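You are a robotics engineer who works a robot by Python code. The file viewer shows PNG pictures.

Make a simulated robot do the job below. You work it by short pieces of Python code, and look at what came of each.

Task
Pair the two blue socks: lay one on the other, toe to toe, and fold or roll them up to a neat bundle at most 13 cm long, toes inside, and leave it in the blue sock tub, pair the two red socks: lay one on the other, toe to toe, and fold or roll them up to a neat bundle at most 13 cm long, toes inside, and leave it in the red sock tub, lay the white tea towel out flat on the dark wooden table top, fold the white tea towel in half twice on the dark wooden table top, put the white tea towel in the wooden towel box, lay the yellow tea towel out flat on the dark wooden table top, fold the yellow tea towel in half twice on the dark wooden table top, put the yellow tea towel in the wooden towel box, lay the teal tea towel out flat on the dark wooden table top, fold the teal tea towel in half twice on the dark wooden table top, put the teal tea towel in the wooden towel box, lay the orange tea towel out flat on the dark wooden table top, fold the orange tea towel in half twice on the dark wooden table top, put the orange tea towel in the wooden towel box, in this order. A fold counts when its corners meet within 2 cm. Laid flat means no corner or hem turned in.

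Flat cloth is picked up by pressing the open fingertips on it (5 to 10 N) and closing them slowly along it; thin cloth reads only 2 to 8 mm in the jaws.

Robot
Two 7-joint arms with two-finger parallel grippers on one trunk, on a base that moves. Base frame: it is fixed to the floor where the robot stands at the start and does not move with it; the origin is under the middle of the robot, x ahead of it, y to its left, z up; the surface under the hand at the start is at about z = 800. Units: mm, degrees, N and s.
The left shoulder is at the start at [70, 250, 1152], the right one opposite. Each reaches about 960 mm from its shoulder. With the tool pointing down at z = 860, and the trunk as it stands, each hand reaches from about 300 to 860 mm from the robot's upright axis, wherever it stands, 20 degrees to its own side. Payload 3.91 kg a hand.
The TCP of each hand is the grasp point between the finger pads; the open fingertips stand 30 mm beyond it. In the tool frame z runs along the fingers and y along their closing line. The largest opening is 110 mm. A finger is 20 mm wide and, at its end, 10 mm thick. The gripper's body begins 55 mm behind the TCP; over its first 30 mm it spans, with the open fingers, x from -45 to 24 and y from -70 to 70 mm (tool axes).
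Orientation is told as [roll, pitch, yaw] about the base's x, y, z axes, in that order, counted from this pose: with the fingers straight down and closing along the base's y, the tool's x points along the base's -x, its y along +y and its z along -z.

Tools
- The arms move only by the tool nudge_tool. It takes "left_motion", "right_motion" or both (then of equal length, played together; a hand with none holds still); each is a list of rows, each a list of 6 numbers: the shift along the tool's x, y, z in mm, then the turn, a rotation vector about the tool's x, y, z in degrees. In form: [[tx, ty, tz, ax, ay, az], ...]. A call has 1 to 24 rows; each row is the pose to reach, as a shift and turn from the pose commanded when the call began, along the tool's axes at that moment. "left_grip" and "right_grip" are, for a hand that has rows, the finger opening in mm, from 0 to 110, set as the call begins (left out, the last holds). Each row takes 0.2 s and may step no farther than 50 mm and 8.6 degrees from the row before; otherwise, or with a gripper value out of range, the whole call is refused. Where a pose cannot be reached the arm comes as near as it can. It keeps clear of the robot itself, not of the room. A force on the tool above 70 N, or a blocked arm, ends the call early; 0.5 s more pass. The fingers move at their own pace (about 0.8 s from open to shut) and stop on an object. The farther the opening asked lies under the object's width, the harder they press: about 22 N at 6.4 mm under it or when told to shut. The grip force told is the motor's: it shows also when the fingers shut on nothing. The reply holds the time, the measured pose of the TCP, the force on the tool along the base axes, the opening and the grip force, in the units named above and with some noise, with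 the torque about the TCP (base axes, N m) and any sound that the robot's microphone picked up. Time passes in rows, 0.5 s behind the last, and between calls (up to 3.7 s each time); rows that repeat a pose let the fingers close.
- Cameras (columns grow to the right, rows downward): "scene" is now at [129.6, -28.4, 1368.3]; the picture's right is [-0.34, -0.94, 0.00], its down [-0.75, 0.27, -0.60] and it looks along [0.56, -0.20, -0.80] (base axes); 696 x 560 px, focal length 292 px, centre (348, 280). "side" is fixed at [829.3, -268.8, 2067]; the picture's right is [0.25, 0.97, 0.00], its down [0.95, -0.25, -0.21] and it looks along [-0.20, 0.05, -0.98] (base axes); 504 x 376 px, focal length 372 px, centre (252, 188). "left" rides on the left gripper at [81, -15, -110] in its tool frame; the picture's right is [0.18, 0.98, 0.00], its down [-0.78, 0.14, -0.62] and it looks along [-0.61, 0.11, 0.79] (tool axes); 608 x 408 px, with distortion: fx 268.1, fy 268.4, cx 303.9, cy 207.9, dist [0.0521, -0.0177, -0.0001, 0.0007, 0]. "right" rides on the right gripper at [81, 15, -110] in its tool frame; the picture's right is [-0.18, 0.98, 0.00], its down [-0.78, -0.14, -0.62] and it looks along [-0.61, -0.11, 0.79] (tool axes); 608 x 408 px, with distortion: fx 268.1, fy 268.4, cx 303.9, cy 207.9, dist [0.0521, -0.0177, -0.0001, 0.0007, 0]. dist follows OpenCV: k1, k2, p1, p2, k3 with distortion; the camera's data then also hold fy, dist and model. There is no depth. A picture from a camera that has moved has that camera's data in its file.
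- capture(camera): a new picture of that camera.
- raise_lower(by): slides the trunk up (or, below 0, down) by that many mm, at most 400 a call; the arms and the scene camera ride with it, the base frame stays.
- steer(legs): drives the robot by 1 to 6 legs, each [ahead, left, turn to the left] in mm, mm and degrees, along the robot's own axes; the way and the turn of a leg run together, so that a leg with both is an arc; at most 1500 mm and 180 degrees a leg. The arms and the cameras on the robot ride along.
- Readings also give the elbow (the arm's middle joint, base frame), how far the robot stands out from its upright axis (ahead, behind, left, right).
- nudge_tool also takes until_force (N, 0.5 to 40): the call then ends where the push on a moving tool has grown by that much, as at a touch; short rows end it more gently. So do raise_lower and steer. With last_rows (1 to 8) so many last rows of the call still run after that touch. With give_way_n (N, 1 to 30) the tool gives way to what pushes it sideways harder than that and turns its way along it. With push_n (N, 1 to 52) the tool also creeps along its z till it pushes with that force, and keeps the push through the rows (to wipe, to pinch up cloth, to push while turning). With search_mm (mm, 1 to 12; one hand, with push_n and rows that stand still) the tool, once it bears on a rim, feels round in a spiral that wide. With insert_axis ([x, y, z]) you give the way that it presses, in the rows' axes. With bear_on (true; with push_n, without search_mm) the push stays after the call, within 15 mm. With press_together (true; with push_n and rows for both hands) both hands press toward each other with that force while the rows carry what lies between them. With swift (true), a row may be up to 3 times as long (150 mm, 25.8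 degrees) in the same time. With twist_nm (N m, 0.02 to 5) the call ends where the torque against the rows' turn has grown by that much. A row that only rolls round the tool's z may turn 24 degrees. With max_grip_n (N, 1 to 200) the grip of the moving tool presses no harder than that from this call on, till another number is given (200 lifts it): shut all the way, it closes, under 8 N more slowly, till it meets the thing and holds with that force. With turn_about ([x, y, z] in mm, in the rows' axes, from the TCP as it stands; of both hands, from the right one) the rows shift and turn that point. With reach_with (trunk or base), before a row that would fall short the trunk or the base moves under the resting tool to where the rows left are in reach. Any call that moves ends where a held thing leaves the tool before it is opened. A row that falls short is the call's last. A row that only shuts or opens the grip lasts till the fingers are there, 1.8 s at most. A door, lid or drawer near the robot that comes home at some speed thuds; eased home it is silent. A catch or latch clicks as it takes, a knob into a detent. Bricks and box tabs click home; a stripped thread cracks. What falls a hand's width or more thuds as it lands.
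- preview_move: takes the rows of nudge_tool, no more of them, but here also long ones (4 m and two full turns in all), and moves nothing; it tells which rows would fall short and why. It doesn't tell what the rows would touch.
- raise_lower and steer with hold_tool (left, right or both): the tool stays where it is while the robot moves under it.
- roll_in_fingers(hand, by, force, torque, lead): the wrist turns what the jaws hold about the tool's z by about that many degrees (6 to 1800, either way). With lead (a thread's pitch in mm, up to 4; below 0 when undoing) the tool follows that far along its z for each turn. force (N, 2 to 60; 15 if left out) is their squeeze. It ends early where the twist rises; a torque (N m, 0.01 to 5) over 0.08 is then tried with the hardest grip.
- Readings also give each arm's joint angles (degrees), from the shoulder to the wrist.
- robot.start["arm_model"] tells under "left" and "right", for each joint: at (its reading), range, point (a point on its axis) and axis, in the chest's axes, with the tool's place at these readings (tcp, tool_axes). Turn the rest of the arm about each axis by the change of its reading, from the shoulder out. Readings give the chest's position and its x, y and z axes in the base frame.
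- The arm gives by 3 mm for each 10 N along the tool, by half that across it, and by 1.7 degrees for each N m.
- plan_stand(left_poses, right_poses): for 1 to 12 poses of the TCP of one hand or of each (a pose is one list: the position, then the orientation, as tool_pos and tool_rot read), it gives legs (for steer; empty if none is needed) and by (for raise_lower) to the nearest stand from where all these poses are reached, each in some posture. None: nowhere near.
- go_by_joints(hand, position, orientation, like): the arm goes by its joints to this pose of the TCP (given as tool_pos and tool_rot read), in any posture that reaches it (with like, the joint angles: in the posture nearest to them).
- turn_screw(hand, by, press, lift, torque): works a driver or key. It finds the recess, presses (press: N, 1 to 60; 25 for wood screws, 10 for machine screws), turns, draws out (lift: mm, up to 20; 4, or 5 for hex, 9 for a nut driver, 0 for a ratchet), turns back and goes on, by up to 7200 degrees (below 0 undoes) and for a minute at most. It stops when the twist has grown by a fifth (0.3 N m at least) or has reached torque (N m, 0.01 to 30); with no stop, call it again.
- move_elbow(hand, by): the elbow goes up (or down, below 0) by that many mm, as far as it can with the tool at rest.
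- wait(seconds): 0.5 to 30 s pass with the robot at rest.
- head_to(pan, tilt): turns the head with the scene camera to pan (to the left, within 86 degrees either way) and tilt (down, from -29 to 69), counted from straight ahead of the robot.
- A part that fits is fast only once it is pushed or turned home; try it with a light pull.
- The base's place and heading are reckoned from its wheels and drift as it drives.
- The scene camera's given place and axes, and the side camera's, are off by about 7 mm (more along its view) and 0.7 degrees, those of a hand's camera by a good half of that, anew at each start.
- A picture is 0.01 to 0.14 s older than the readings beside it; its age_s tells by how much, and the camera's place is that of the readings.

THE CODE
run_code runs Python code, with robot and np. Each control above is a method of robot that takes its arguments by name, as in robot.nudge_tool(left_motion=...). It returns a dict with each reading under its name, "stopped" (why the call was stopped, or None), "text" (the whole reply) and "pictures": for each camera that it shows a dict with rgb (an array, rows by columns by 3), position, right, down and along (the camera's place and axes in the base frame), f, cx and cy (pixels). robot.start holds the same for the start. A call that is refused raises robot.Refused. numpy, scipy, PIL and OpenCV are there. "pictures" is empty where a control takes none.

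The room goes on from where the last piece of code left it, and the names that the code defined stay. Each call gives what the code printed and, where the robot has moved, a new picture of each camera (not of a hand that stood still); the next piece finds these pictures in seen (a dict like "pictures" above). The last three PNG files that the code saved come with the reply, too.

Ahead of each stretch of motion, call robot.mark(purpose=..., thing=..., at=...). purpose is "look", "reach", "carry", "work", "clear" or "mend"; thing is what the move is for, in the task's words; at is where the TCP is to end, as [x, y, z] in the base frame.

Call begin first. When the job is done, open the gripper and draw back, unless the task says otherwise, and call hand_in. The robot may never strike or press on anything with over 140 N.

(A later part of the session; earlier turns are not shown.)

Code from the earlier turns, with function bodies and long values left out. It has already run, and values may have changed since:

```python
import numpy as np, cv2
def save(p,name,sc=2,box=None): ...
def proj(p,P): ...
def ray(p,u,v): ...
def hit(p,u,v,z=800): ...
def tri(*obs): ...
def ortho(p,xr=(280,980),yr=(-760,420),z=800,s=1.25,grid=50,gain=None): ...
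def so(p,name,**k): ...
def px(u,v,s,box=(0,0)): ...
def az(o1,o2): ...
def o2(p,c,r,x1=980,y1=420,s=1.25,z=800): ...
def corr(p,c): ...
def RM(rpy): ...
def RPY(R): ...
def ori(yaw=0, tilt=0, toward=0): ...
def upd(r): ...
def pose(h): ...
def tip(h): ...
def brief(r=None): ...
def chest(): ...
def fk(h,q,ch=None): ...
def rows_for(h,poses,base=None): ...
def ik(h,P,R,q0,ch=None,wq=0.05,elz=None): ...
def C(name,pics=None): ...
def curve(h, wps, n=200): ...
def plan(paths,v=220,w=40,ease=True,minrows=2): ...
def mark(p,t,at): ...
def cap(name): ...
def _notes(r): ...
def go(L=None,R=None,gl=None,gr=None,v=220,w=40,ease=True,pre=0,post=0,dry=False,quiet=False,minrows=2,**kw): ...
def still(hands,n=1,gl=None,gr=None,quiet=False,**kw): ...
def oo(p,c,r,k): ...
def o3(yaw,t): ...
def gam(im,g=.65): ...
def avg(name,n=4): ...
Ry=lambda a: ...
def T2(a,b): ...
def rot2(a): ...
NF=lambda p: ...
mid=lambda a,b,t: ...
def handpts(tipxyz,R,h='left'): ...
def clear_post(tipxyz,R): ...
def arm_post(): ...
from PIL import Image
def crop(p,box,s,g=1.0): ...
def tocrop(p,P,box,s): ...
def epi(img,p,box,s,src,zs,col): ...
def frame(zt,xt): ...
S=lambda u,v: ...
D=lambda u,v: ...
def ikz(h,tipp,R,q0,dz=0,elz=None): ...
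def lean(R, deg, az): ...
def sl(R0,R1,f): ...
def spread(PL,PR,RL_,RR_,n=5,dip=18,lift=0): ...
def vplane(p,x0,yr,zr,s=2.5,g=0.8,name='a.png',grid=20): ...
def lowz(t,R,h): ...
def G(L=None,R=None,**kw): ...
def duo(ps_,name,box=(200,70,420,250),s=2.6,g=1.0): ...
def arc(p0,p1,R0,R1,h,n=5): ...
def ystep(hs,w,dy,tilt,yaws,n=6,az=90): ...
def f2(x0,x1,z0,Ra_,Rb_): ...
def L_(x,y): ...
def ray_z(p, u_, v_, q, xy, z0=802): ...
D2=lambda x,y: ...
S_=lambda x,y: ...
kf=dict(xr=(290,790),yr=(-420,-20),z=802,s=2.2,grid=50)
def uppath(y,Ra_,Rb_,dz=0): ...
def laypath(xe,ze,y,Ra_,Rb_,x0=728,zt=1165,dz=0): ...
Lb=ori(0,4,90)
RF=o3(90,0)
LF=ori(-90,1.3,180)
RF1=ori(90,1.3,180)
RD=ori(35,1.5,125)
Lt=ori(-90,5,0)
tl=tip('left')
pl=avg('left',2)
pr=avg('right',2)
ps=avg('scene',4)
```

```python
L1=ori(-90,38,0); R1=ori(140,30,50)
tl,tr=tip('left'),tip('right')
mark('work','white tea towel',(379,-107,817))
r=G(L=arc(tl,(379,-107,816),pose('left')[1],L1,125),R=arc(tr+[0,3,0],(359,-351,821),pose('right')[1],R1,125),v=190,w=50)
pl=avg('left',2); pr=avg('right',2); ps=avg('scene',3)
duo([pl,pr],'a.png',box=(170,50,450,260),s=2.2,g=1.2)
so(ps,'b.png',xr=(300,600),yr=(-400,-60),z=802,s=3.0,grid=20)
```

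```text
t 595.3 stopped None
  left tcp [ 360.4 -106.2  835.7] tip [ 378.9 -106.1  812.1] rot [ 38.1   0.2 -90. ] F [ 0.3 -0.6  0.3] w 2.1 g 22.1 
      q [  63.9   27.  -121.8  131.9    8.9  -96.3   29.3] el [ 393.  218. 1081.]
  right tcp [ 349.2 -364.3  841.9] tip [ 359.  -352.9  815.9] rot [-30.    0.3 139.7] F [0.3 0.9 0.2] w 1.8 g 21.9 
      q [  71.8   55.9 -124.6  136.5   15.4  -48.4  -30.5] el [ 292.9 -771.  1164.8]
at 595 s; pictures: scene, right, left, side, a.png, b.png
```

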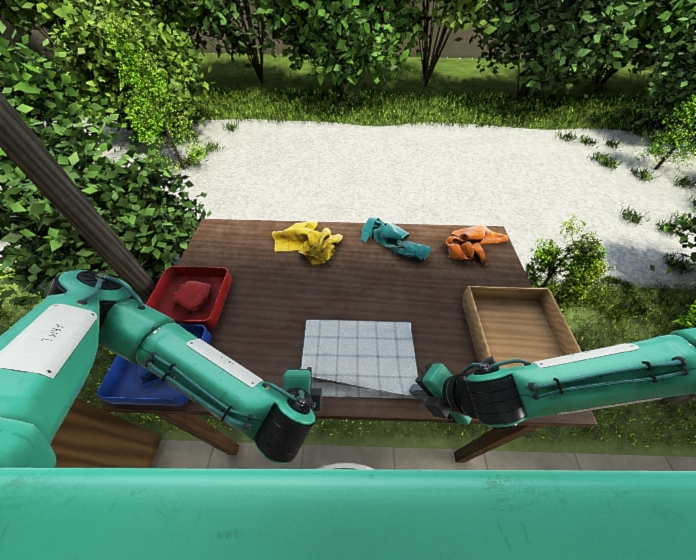

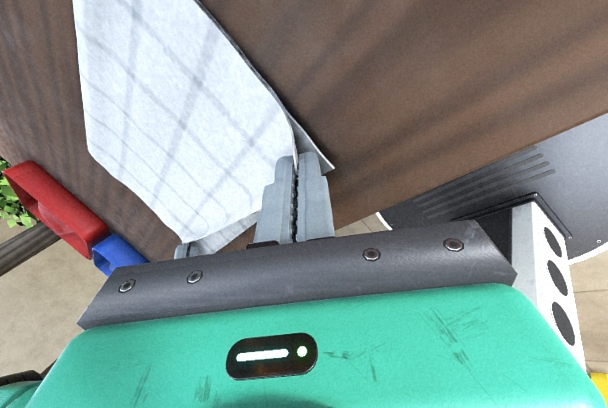

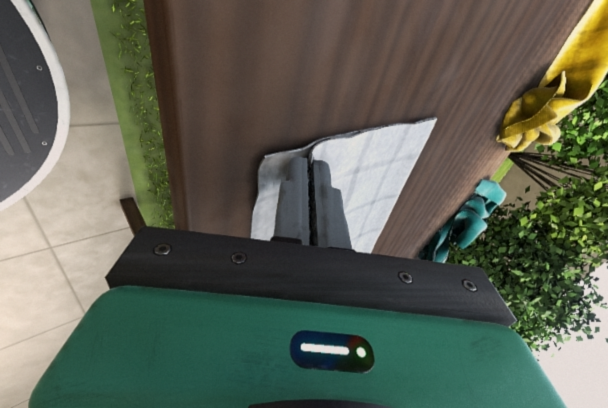

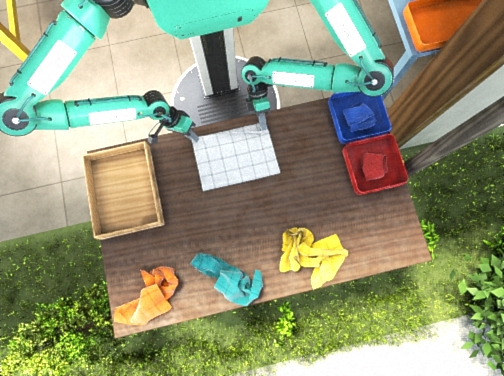

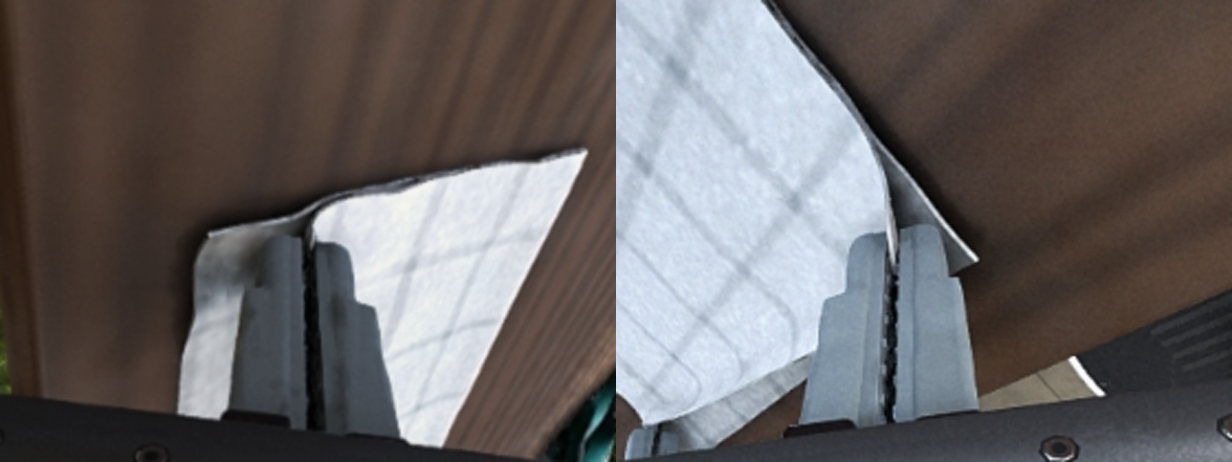

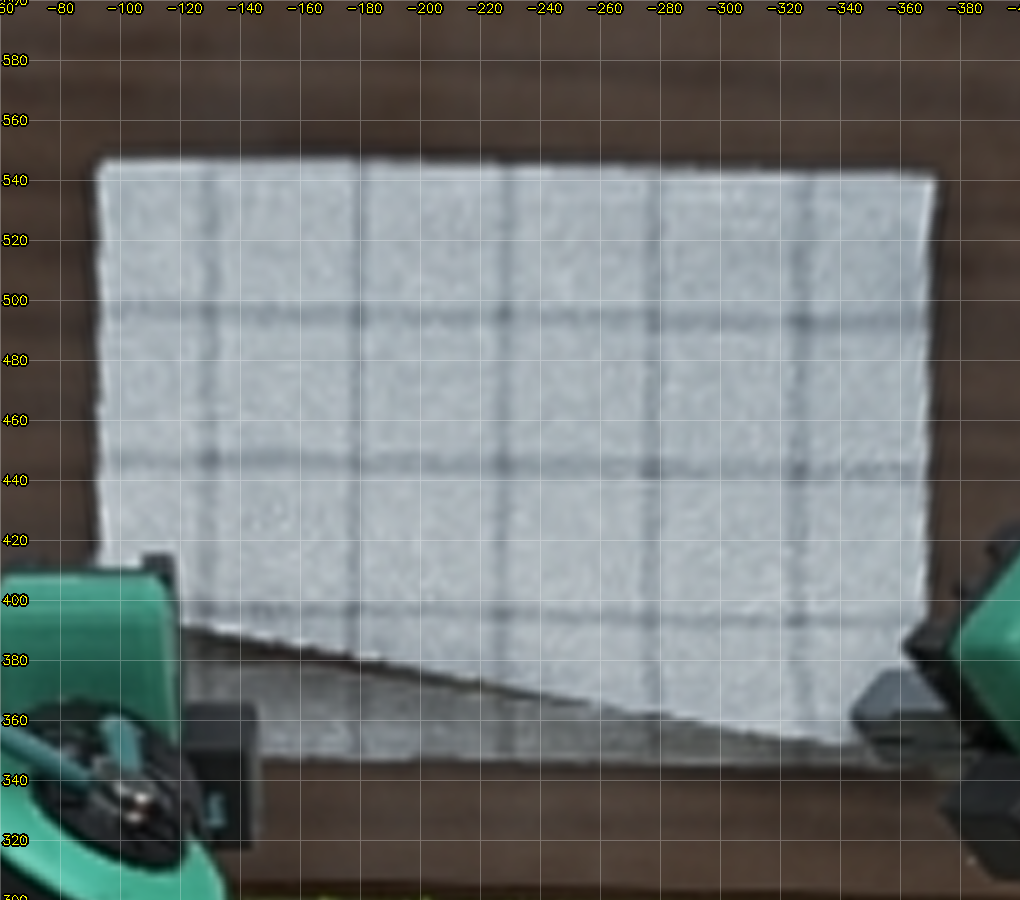

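```python
r=still(['left','right'],1,gl=26,gr=24,quiet=True)
mark('clear','white tea towel',(372,-107,832))
Lm=ori(-90,12,0); Rm=ori(140,10,50)
r=G(L=[((372,-107,826),sl(L1,Lm,.3)),((374,-107,836),Lm)],R=[((353,-358,828),sl(R1,Rm,.3)),((354,-357,840),Rm)],v=70,w=40)
pl=avg('left',2); pr=avg('right',2); ps=avg('scene',3)
duo([pl,pr],'a.png',box=(210,60,410,240),s=3.2,g=1.2)
so(ps,'b.png',xr=(300,600),yr=(-400,-60),z=802,s=3.0,grid=20)
```

```text
t 597.3 stopped None
  left tcp [ 366.9 -106.2  864.2] tip [ 373.2 -106.   834.9] rot [ 12.2   0.3 -90. ] F [0.  0.1 0.3] w 26.0 g 0.0 
      q [  70.7   32.1 -109.4  130.7   45.7  -83.2   16.3] el [ 397.9  248.1 1128. ]
  right tcp [ 350.5 -360.9  870.6] tip [ 353.8 -356.9  841.1] rot [-10.   -0.1 140. ] F [-0.2  0.1  0.1] w 23.9 g 0.1 
      q [  85.3   45.2 -125.6  136.3   48.7  -60.5  -37.2] el [ 362.  -721.1 1214.2]
at 597 s; pictures: scene, right, left, side, a.png, b.png
```

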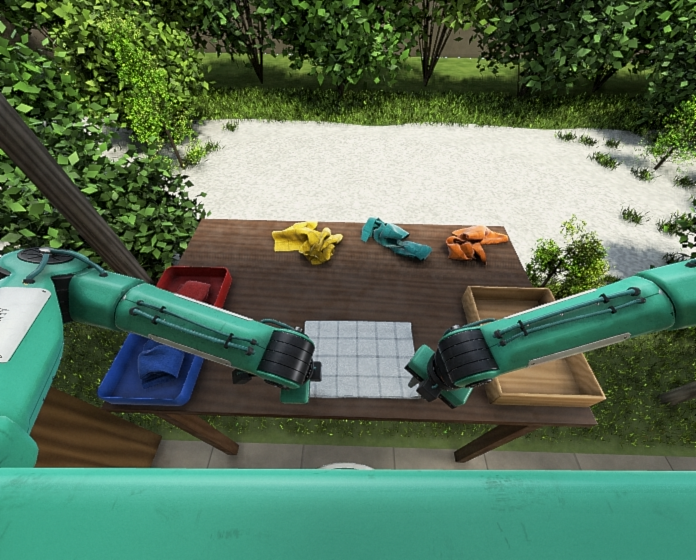

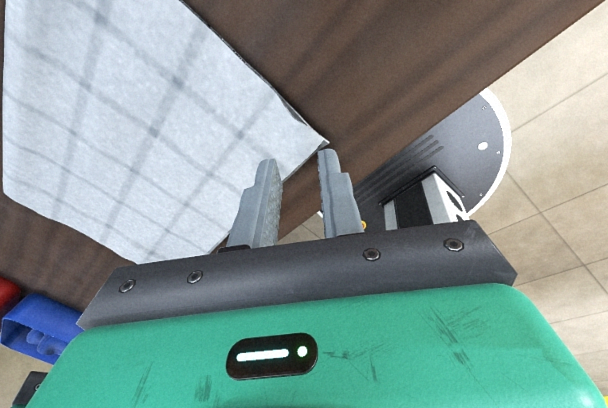

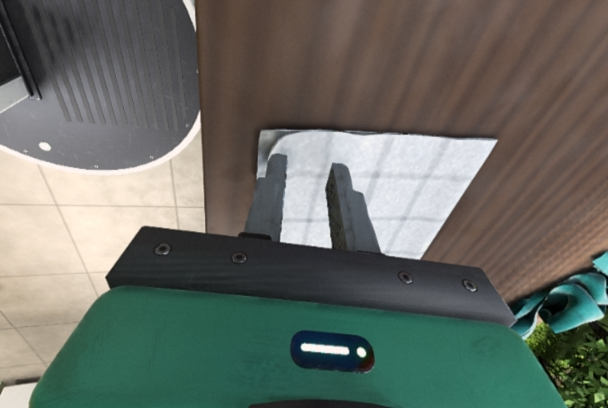

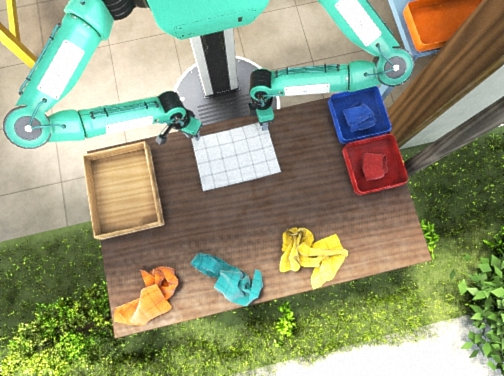

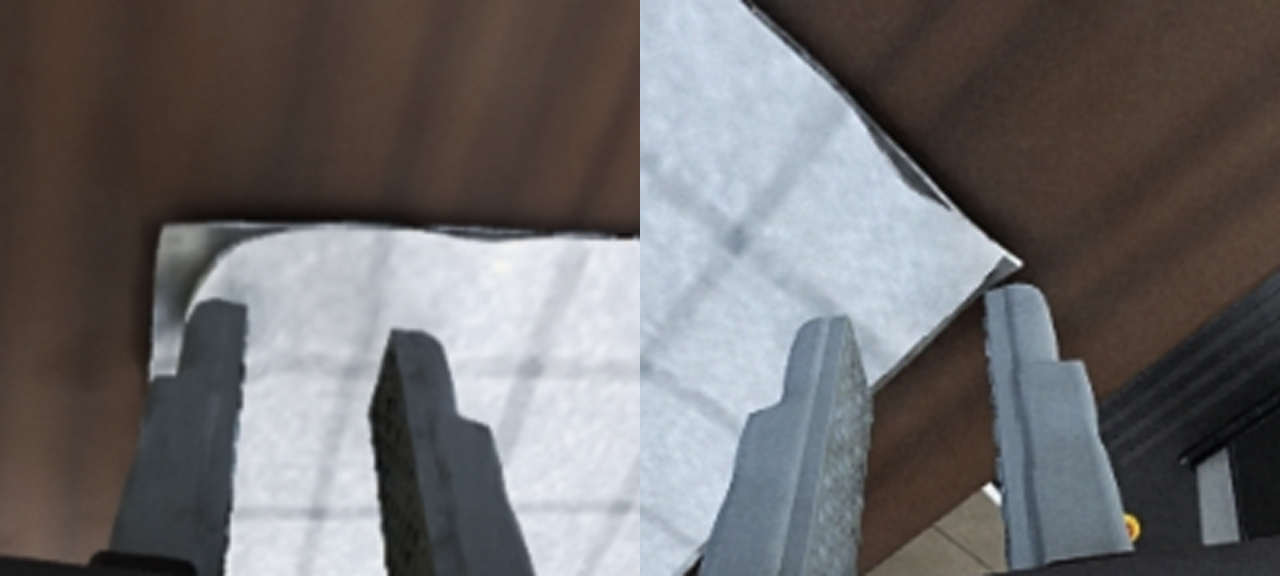

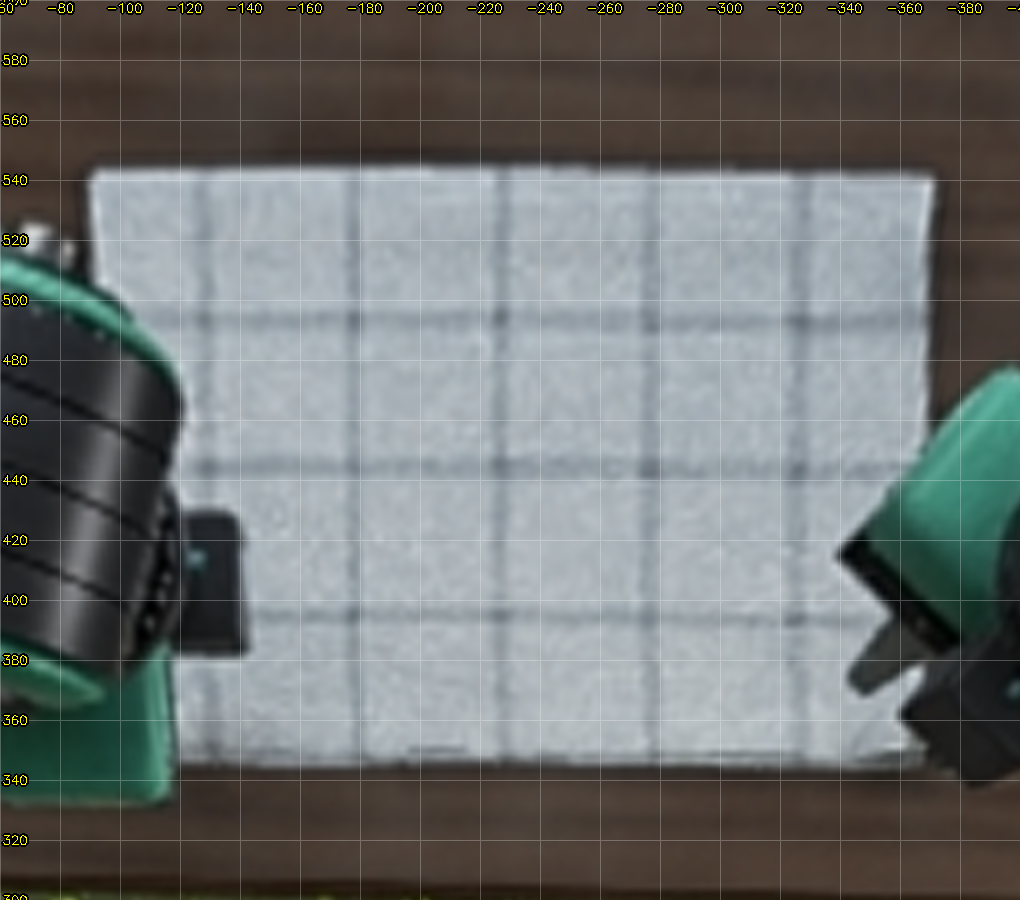

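```python
Lb1=ori(-90,4,180); R2=ori(179,2,89); LC=ori(-45,4,45)
mark('work','white tea towel',(328,-105,806))
r=G(L=[((363,-105,824),sl(Lm,Lb1,.7)),((362,-105,807),Lb1),((345,-105,806),Lb1),((324,-105,806),Lb1),((335,-108,845),Lb1)],
    R=[((365,-357,865),sl(Rm,R2,.2)),((420,-355,875),sl(Rm,R2,.5)),((480,-355,875),sl(Rm,R2,.8)),((515,-355,862),R2),((524,-355,848),R2)],gr=36,v=110,w=45,quiet=True)
pA=avg('left',2)
mark('reach','white tea towel',(353,-358,830))
r=G(L=[((350,-200,865),sl(Lb1,LC,.4)),((353,-330,855),LC),((354,-357,835),LC)],gl=32,v=190,w=45)
pl=avg('left',3); pr=avg('right',3); ps=avg('scene',3)
duo([pA,pl],'a.png',box=(230,70,410,230),s=3.4,g=1.3)
so(pr,'b.png',xr=(470,580),yr=(-400,-280),z=808,s=6,grid=10,gain=1.3)
so(pl,'c.png',xr=(310,410),yr=(-400,-290),z=801,s=7,grid=10,gain=1.4)
```

```text
t 602.8 stopped None
  left tcp [ 352.8 -357.8  865.3] tip [ 354.3 -356.4  835.4] rot [  3.9  -0.1 -45.3] F [-0.2  0.   0.4] w 32.0 g 0.0 
      q [ 64.6  -5.4 -98.7  98.7  61.9 -91.6  61.3] el [ 426.9   -5.8 1076.9]
  right tcp [ 523.9 -356.1  877.4] tip [ 524.  -355.   847.4] rot [ -2.1   0.1 179. ] F [ 0.2  0.  -0.3] w 35.9 g 0.1 
      q [  95.8   33.  -126.3  106.9   85.1  -54.9 -105.4] el [ 414. -653. 1273.]
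at 603 s; pictures: scene, right, left, side, a.png, b.png, c.png
```

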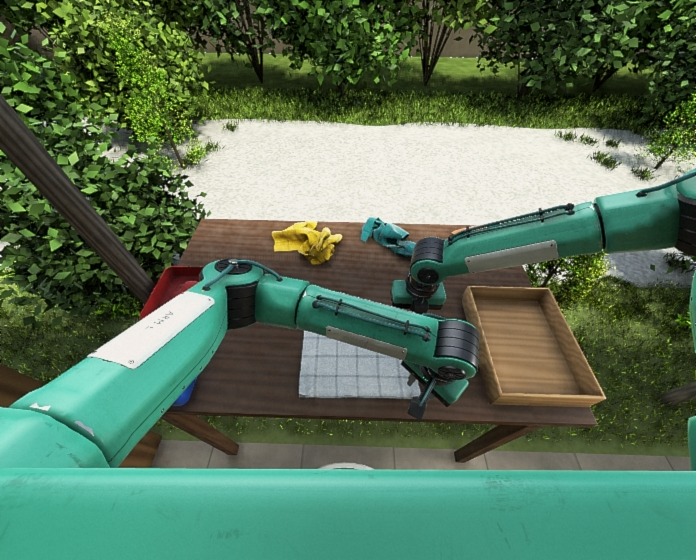

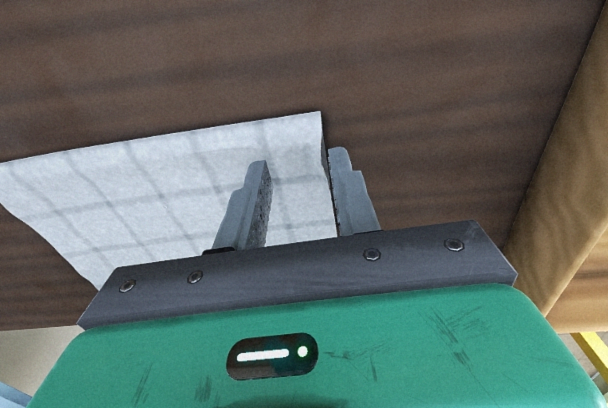

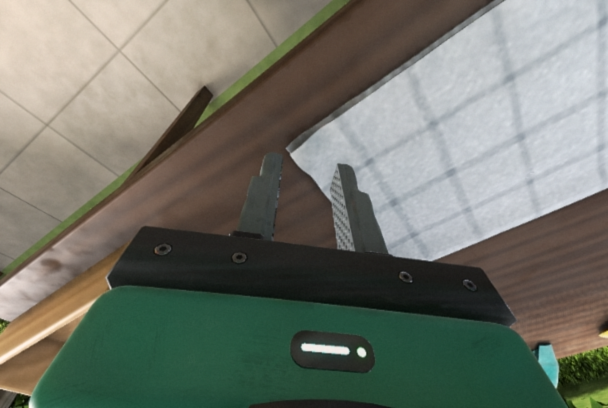

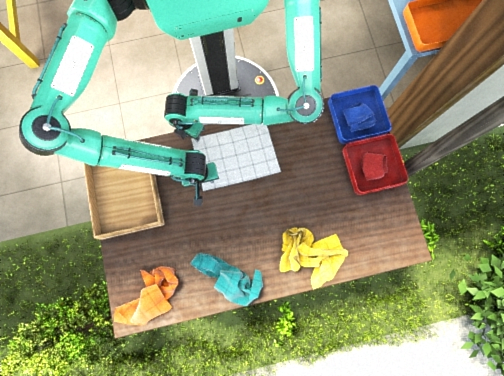

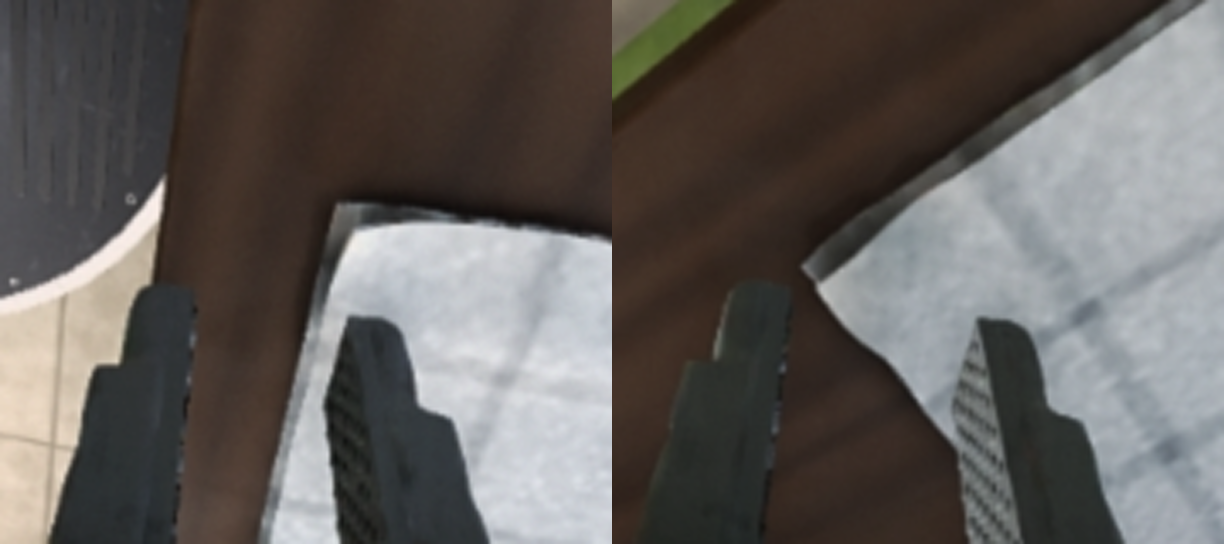

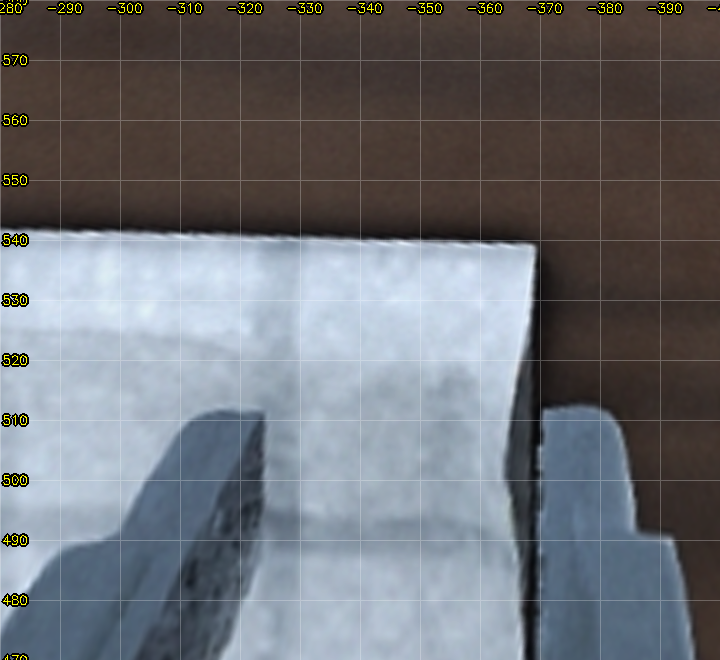

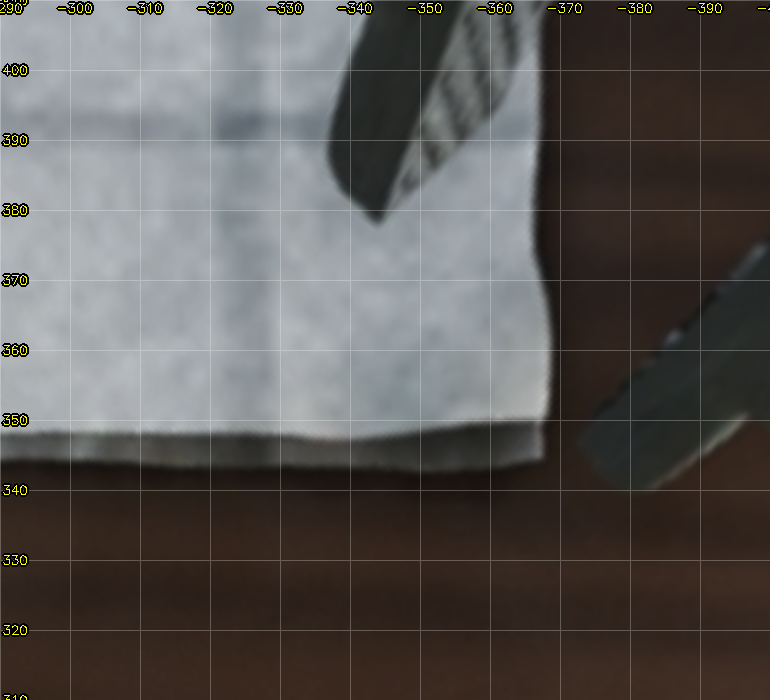

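```python
brief()
```

```text
t 602.8 stopped None
  left tcp [ 352.8 -357.8  865.3] tip [ 354.3 -356.4  835.4] rot [  3.9  -0.1 -45.3] F [-0.2  0.   0.4] w 32.0 g 0.0 
      q [ 64.6  -5.4 -98.7  98.7  61.9 -91.6  61.3] el [ 426.9   -5.8 1076.9]
  right tcp [ 523.9 -356.1  877.4] tip [ 524.  -355.   847.4] rot [ -2.1   0.1 179. ] F [ 0.2  0.  -0.3] w 35.9 g 0.1 
      q [  95.8   33.  -126.3  106.9   85.1  -54.9 -105.4] el [ 414. -653. 1273.]
at 603 s; pictures: none, as the robot has not moved
```

```python
ps=avg('scene');pl=avg('left');pr=avg('right');pd=avg('side')
so(ps,'a.png',**kf)
save(pl,'b.png',2);save(pr,'c.png',2)
print(kf)
```

```text
{'xr': (290, 790), 'yr': (-420, -20), 'z': 802, 's': 2.2, 'grid': 50}
at 603 s; pictures: a.png, b.png, c.png
```

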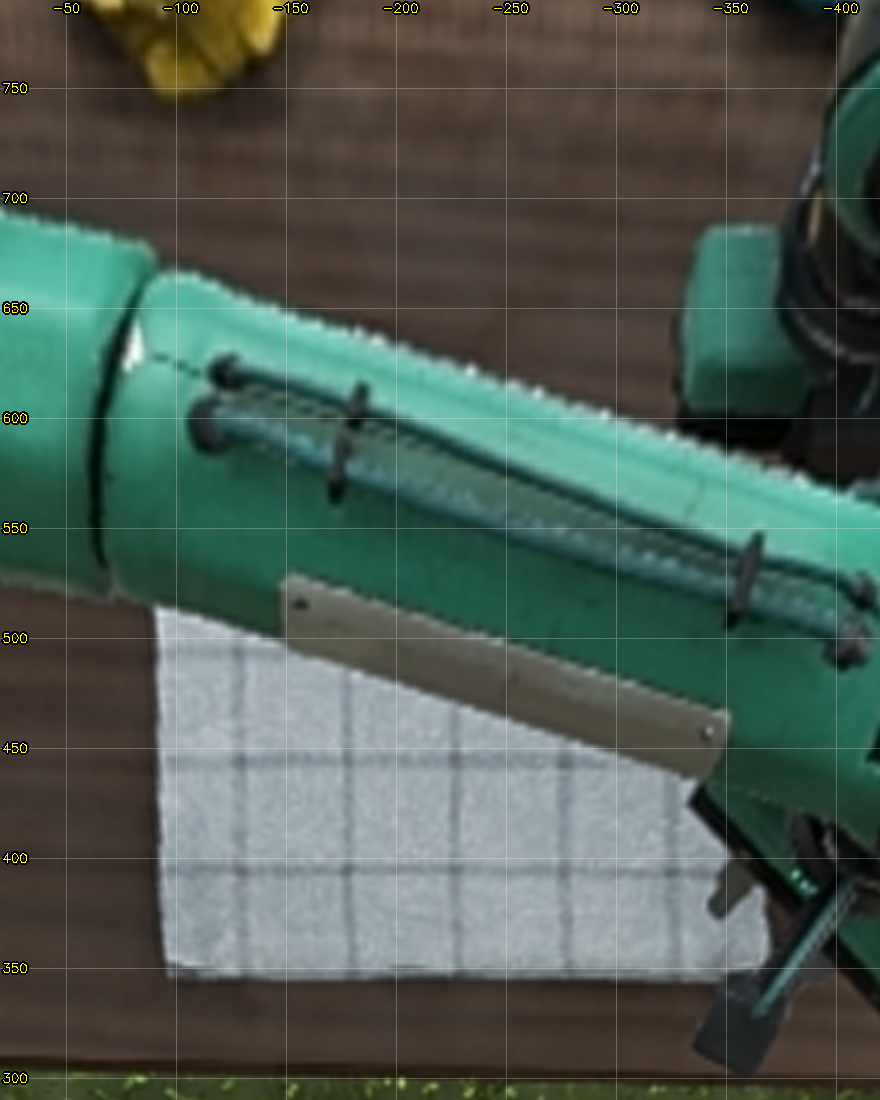

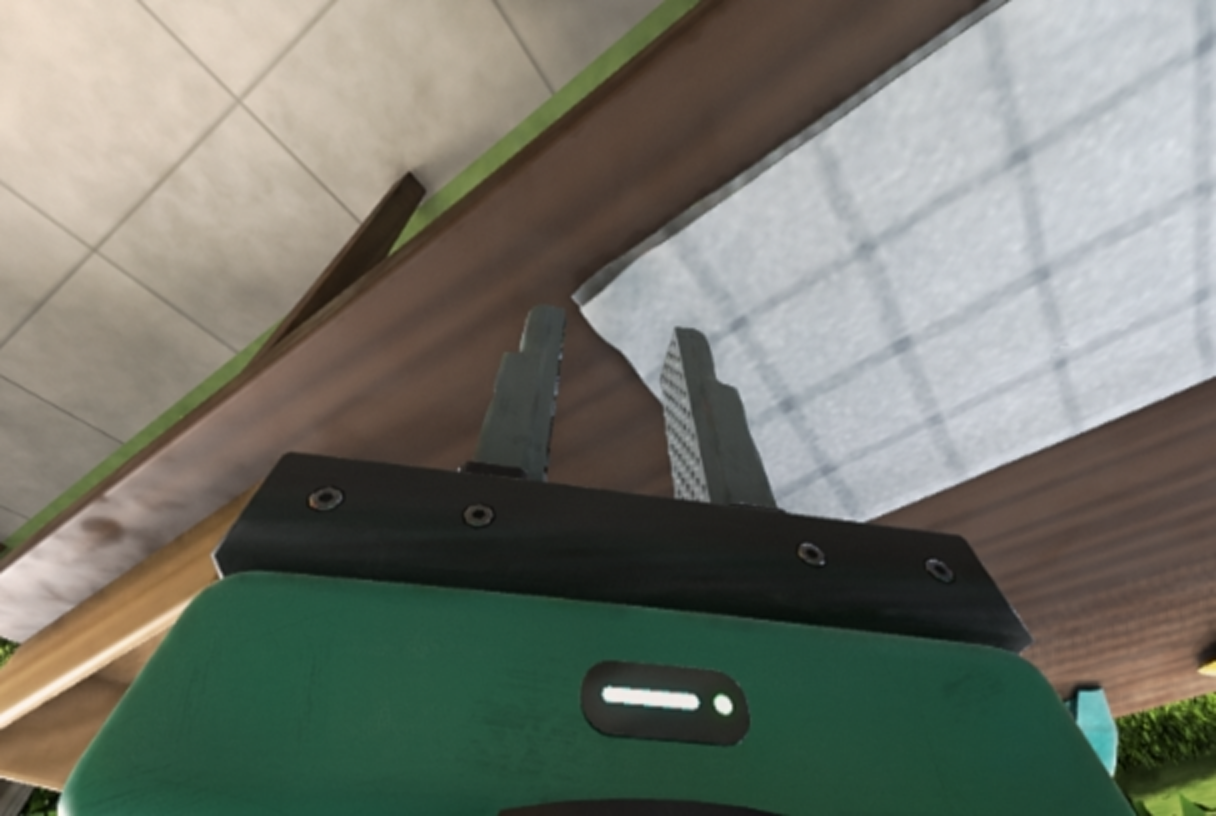

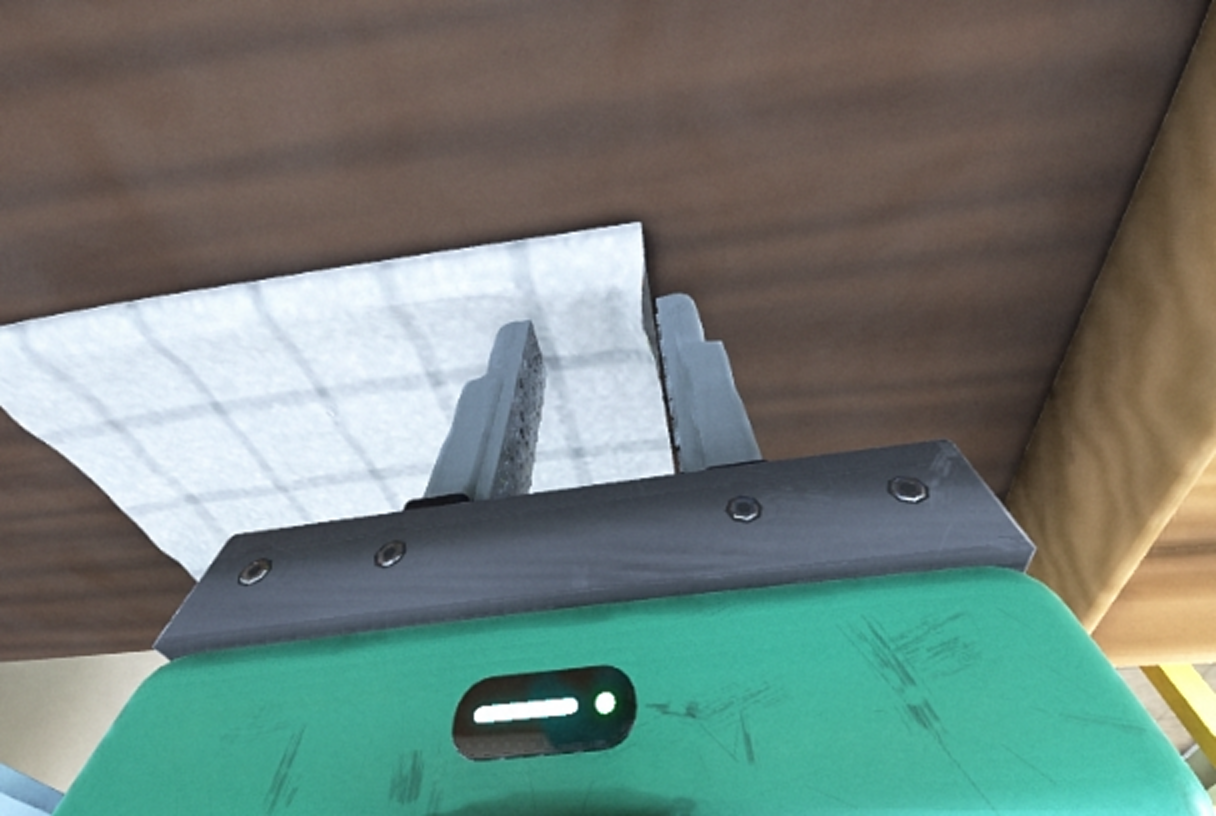

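```python
Image.fromarray(crop(pl,(250,100,400,220),7,0.8)).save('b.png')
so(pl,'a.png',xr=(310,420),yr=(-410,-290),z=799,s=7,grid=10)
so(pr,'c.png',xr=(480,580),yr=(-410,-290),z=806,s=7,grid=10)
```

```text
at 603 s; pictures: b.png, a.png, c.png
```

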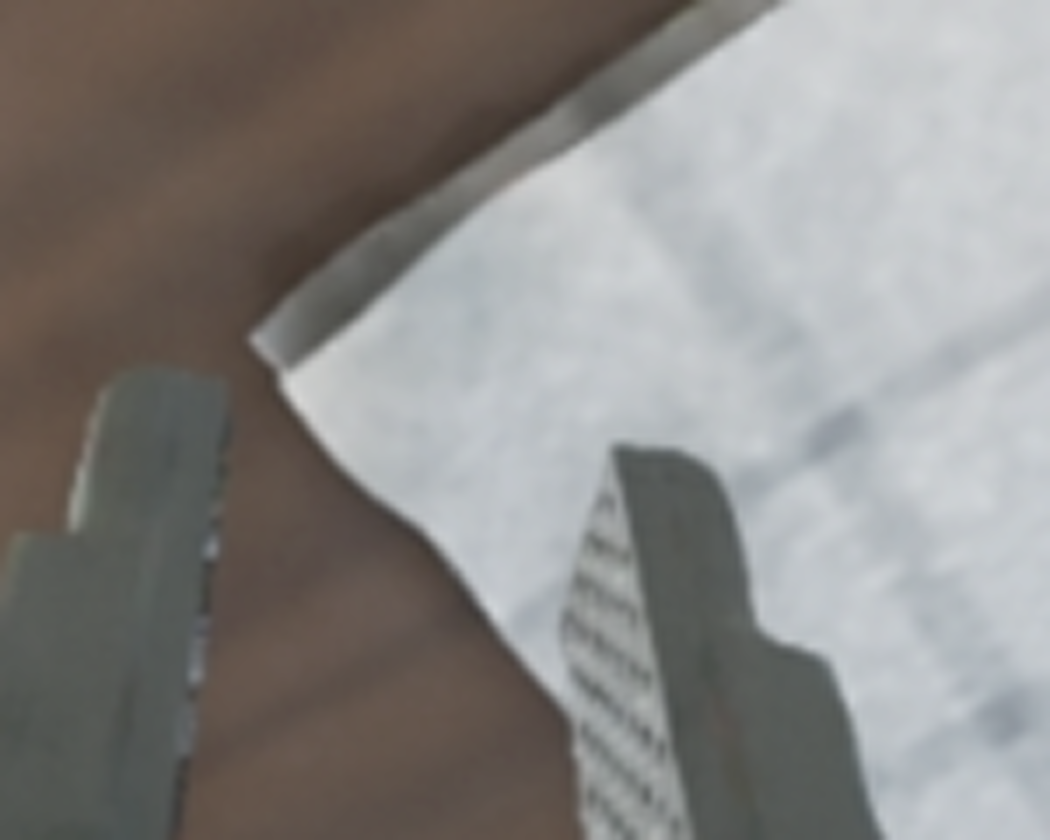

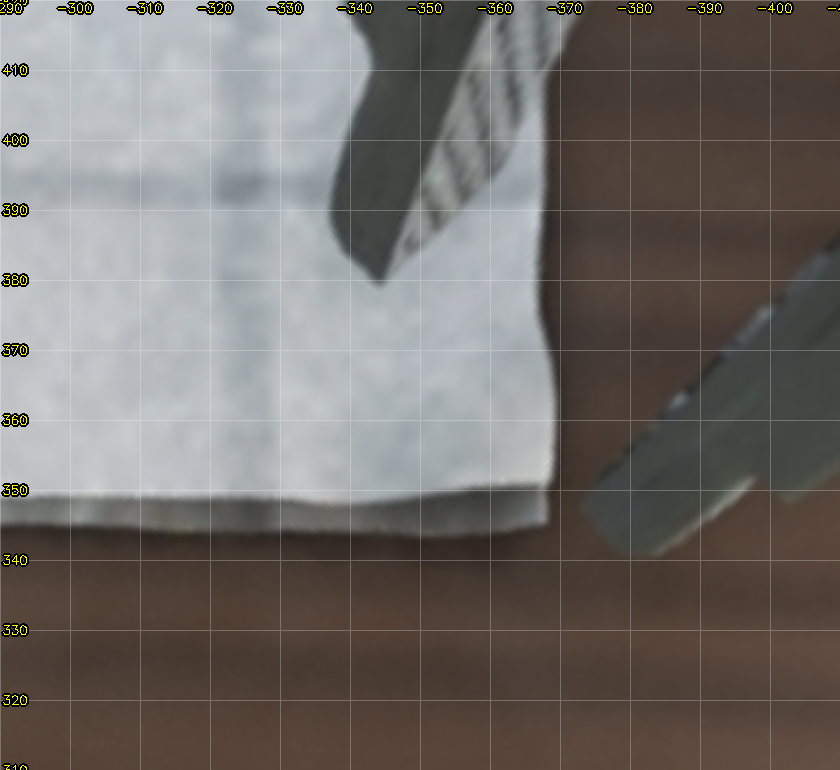

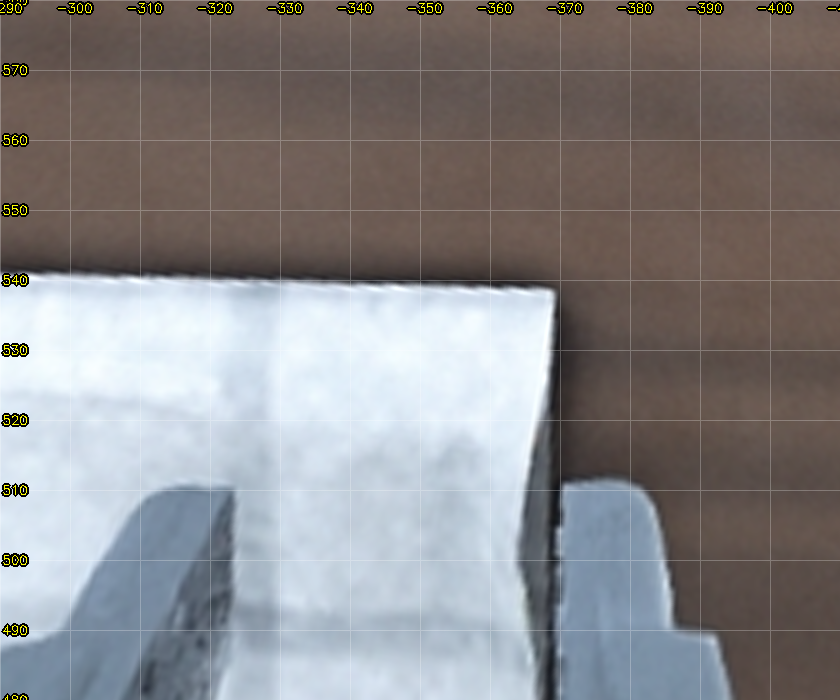

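```python
mark('reach','white tea towel',(353.5,-359.5,800))
G(L=[((353.5,-359.5,803),LC)],R=[((521,-354,811),R2)],v=80,quiet=True)
still(['left','right'],4,push_n=6)
still(['left','right'],5,gl=0,gr=0,push_n=6)
pl=avg('left');pr=avg('right')
Image.fromarray(np.hstack([crop(pl,(230,100,400,240),4,0.8),crop(pr,(220,100,390,240),4,1.2)])).save('a.png')
```

```text
t 605.6 stopped None
  left tcp [ 351.7 -361.2  829.7] tip [ 353.1 -359.8  799.8] rot [  3.9   0.  -44.8] F [1.5 0.4 7.4] w 31.7 g 0.0 
      q [  61.9   -5.9 -101.4   95.    59.2  -88.5   60.4] el [ 418.    -8.9 1062. ]
  right tcp [ 521.1 -353.5  836.5] tip [ 521.2 -352.5  806.5] rot [ -1.9   0.1 179. ] F [-1.  -1.1  7.1] w 36.1 g 0.4 
      q [  89.1   32.5 -124.2  103.7   80.   -54.7 -104.7] el [ 415.9 -649.  1235. ]
t 607.6 stopped None
  left tcp [ 352.3 -360.8  830.1] tip [ 353.9 -359.2  800.2] rot [  4.3  -0.1 -44.8] F [1.1 0.8 8.4] w 2.3 g 22.3 
      q [  62.    -6.1 -101.5   95.    59.1  -88.8   60.5] el [ 418.    -9.8 1062. ]
  right tcp [ 521.2 -353.3  836.3] tip [ 521.1 -352.1  806.3] rot [ -2.2  -0.2 179.1] F [-2.5  0.3  5.8] w 5.2 g 21.5 
      q [  89.    32.6 -124.1  103.5   80.6  -54.7 -105.3] el [ 416.1 -649.8 1234. ]
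at 608 s; pictures: scene, right, left, side, a.png
```

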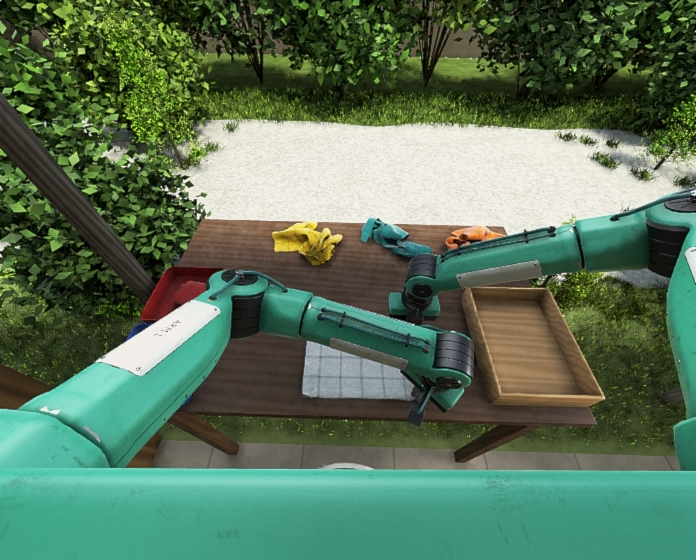

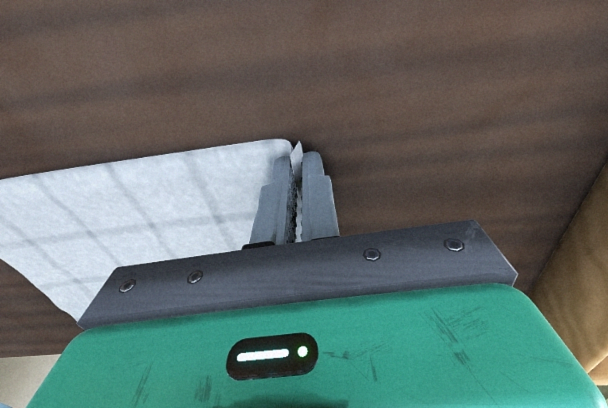

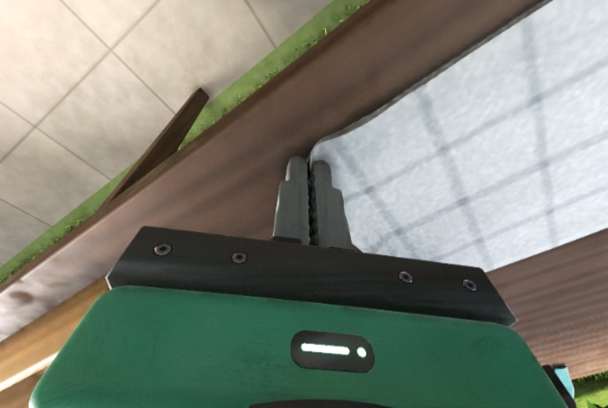

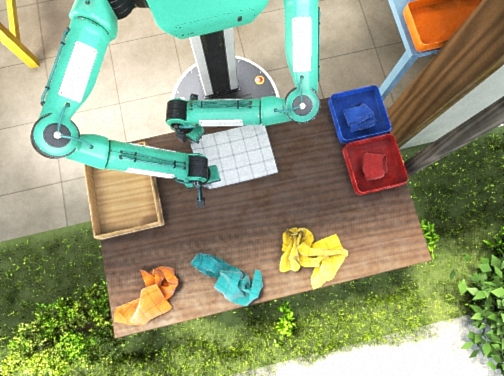

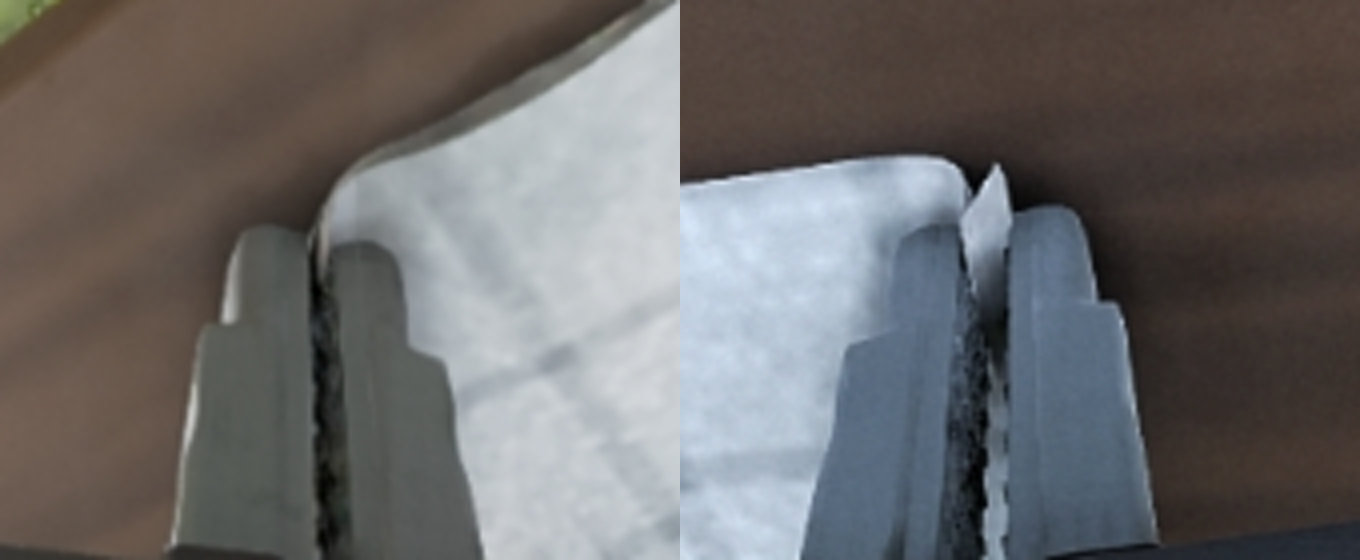

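```python
LE=ori(40,33,-50); RE=ori(180,33,-90)
eL=np.array((363,-109,818.)); eR=np.array((526,-124,823.))
mark('work','white tea towel',eL)
WL=[((355,-347,828),sl(LC,LE,.04)),((357,-305,872),sl(LC,LE,.2))]
WR=[((522,-341,834),sl(R2,RE,.04)),((523,-301,876),sl(R2,RE,.2))]
G(L=WL,R=WR,v=130)
ps=avg('scene');pl=avg('left');pr=avg('right')
save(ps,'a.png',5,(280,290,480,430));save(pl,'b.png',2)
```

```text
t 609.1 stopped None
  left tcp [ 355.8 -302.7  900.1] tip [ 357.2 -305.   870.2] rot [ -2.6  -4.4 -28.7] F [1.4 0.1 0.2] w 2.3 g 22.6 
      q [ 63.    5.9 -92.7 112.2  59.2 -91.6  76.8] el [ 427.1   73.  1067.1]
  right tcp [ 522.5 -298.2  903.6] tip [ 522.4 -300.9  873.7] rot [  5.2  -0.1 179. ] F [-1.9  0.2 -0.7] w 5.2 g 21.9 
      q [  95.5   23.9 -120.9  104.6   86.6  -66.1  -98.6] el [ 441.9 -595.1 1275.1]
at 609 s; pictures: scene, right, left, side, a.png, b.png
```

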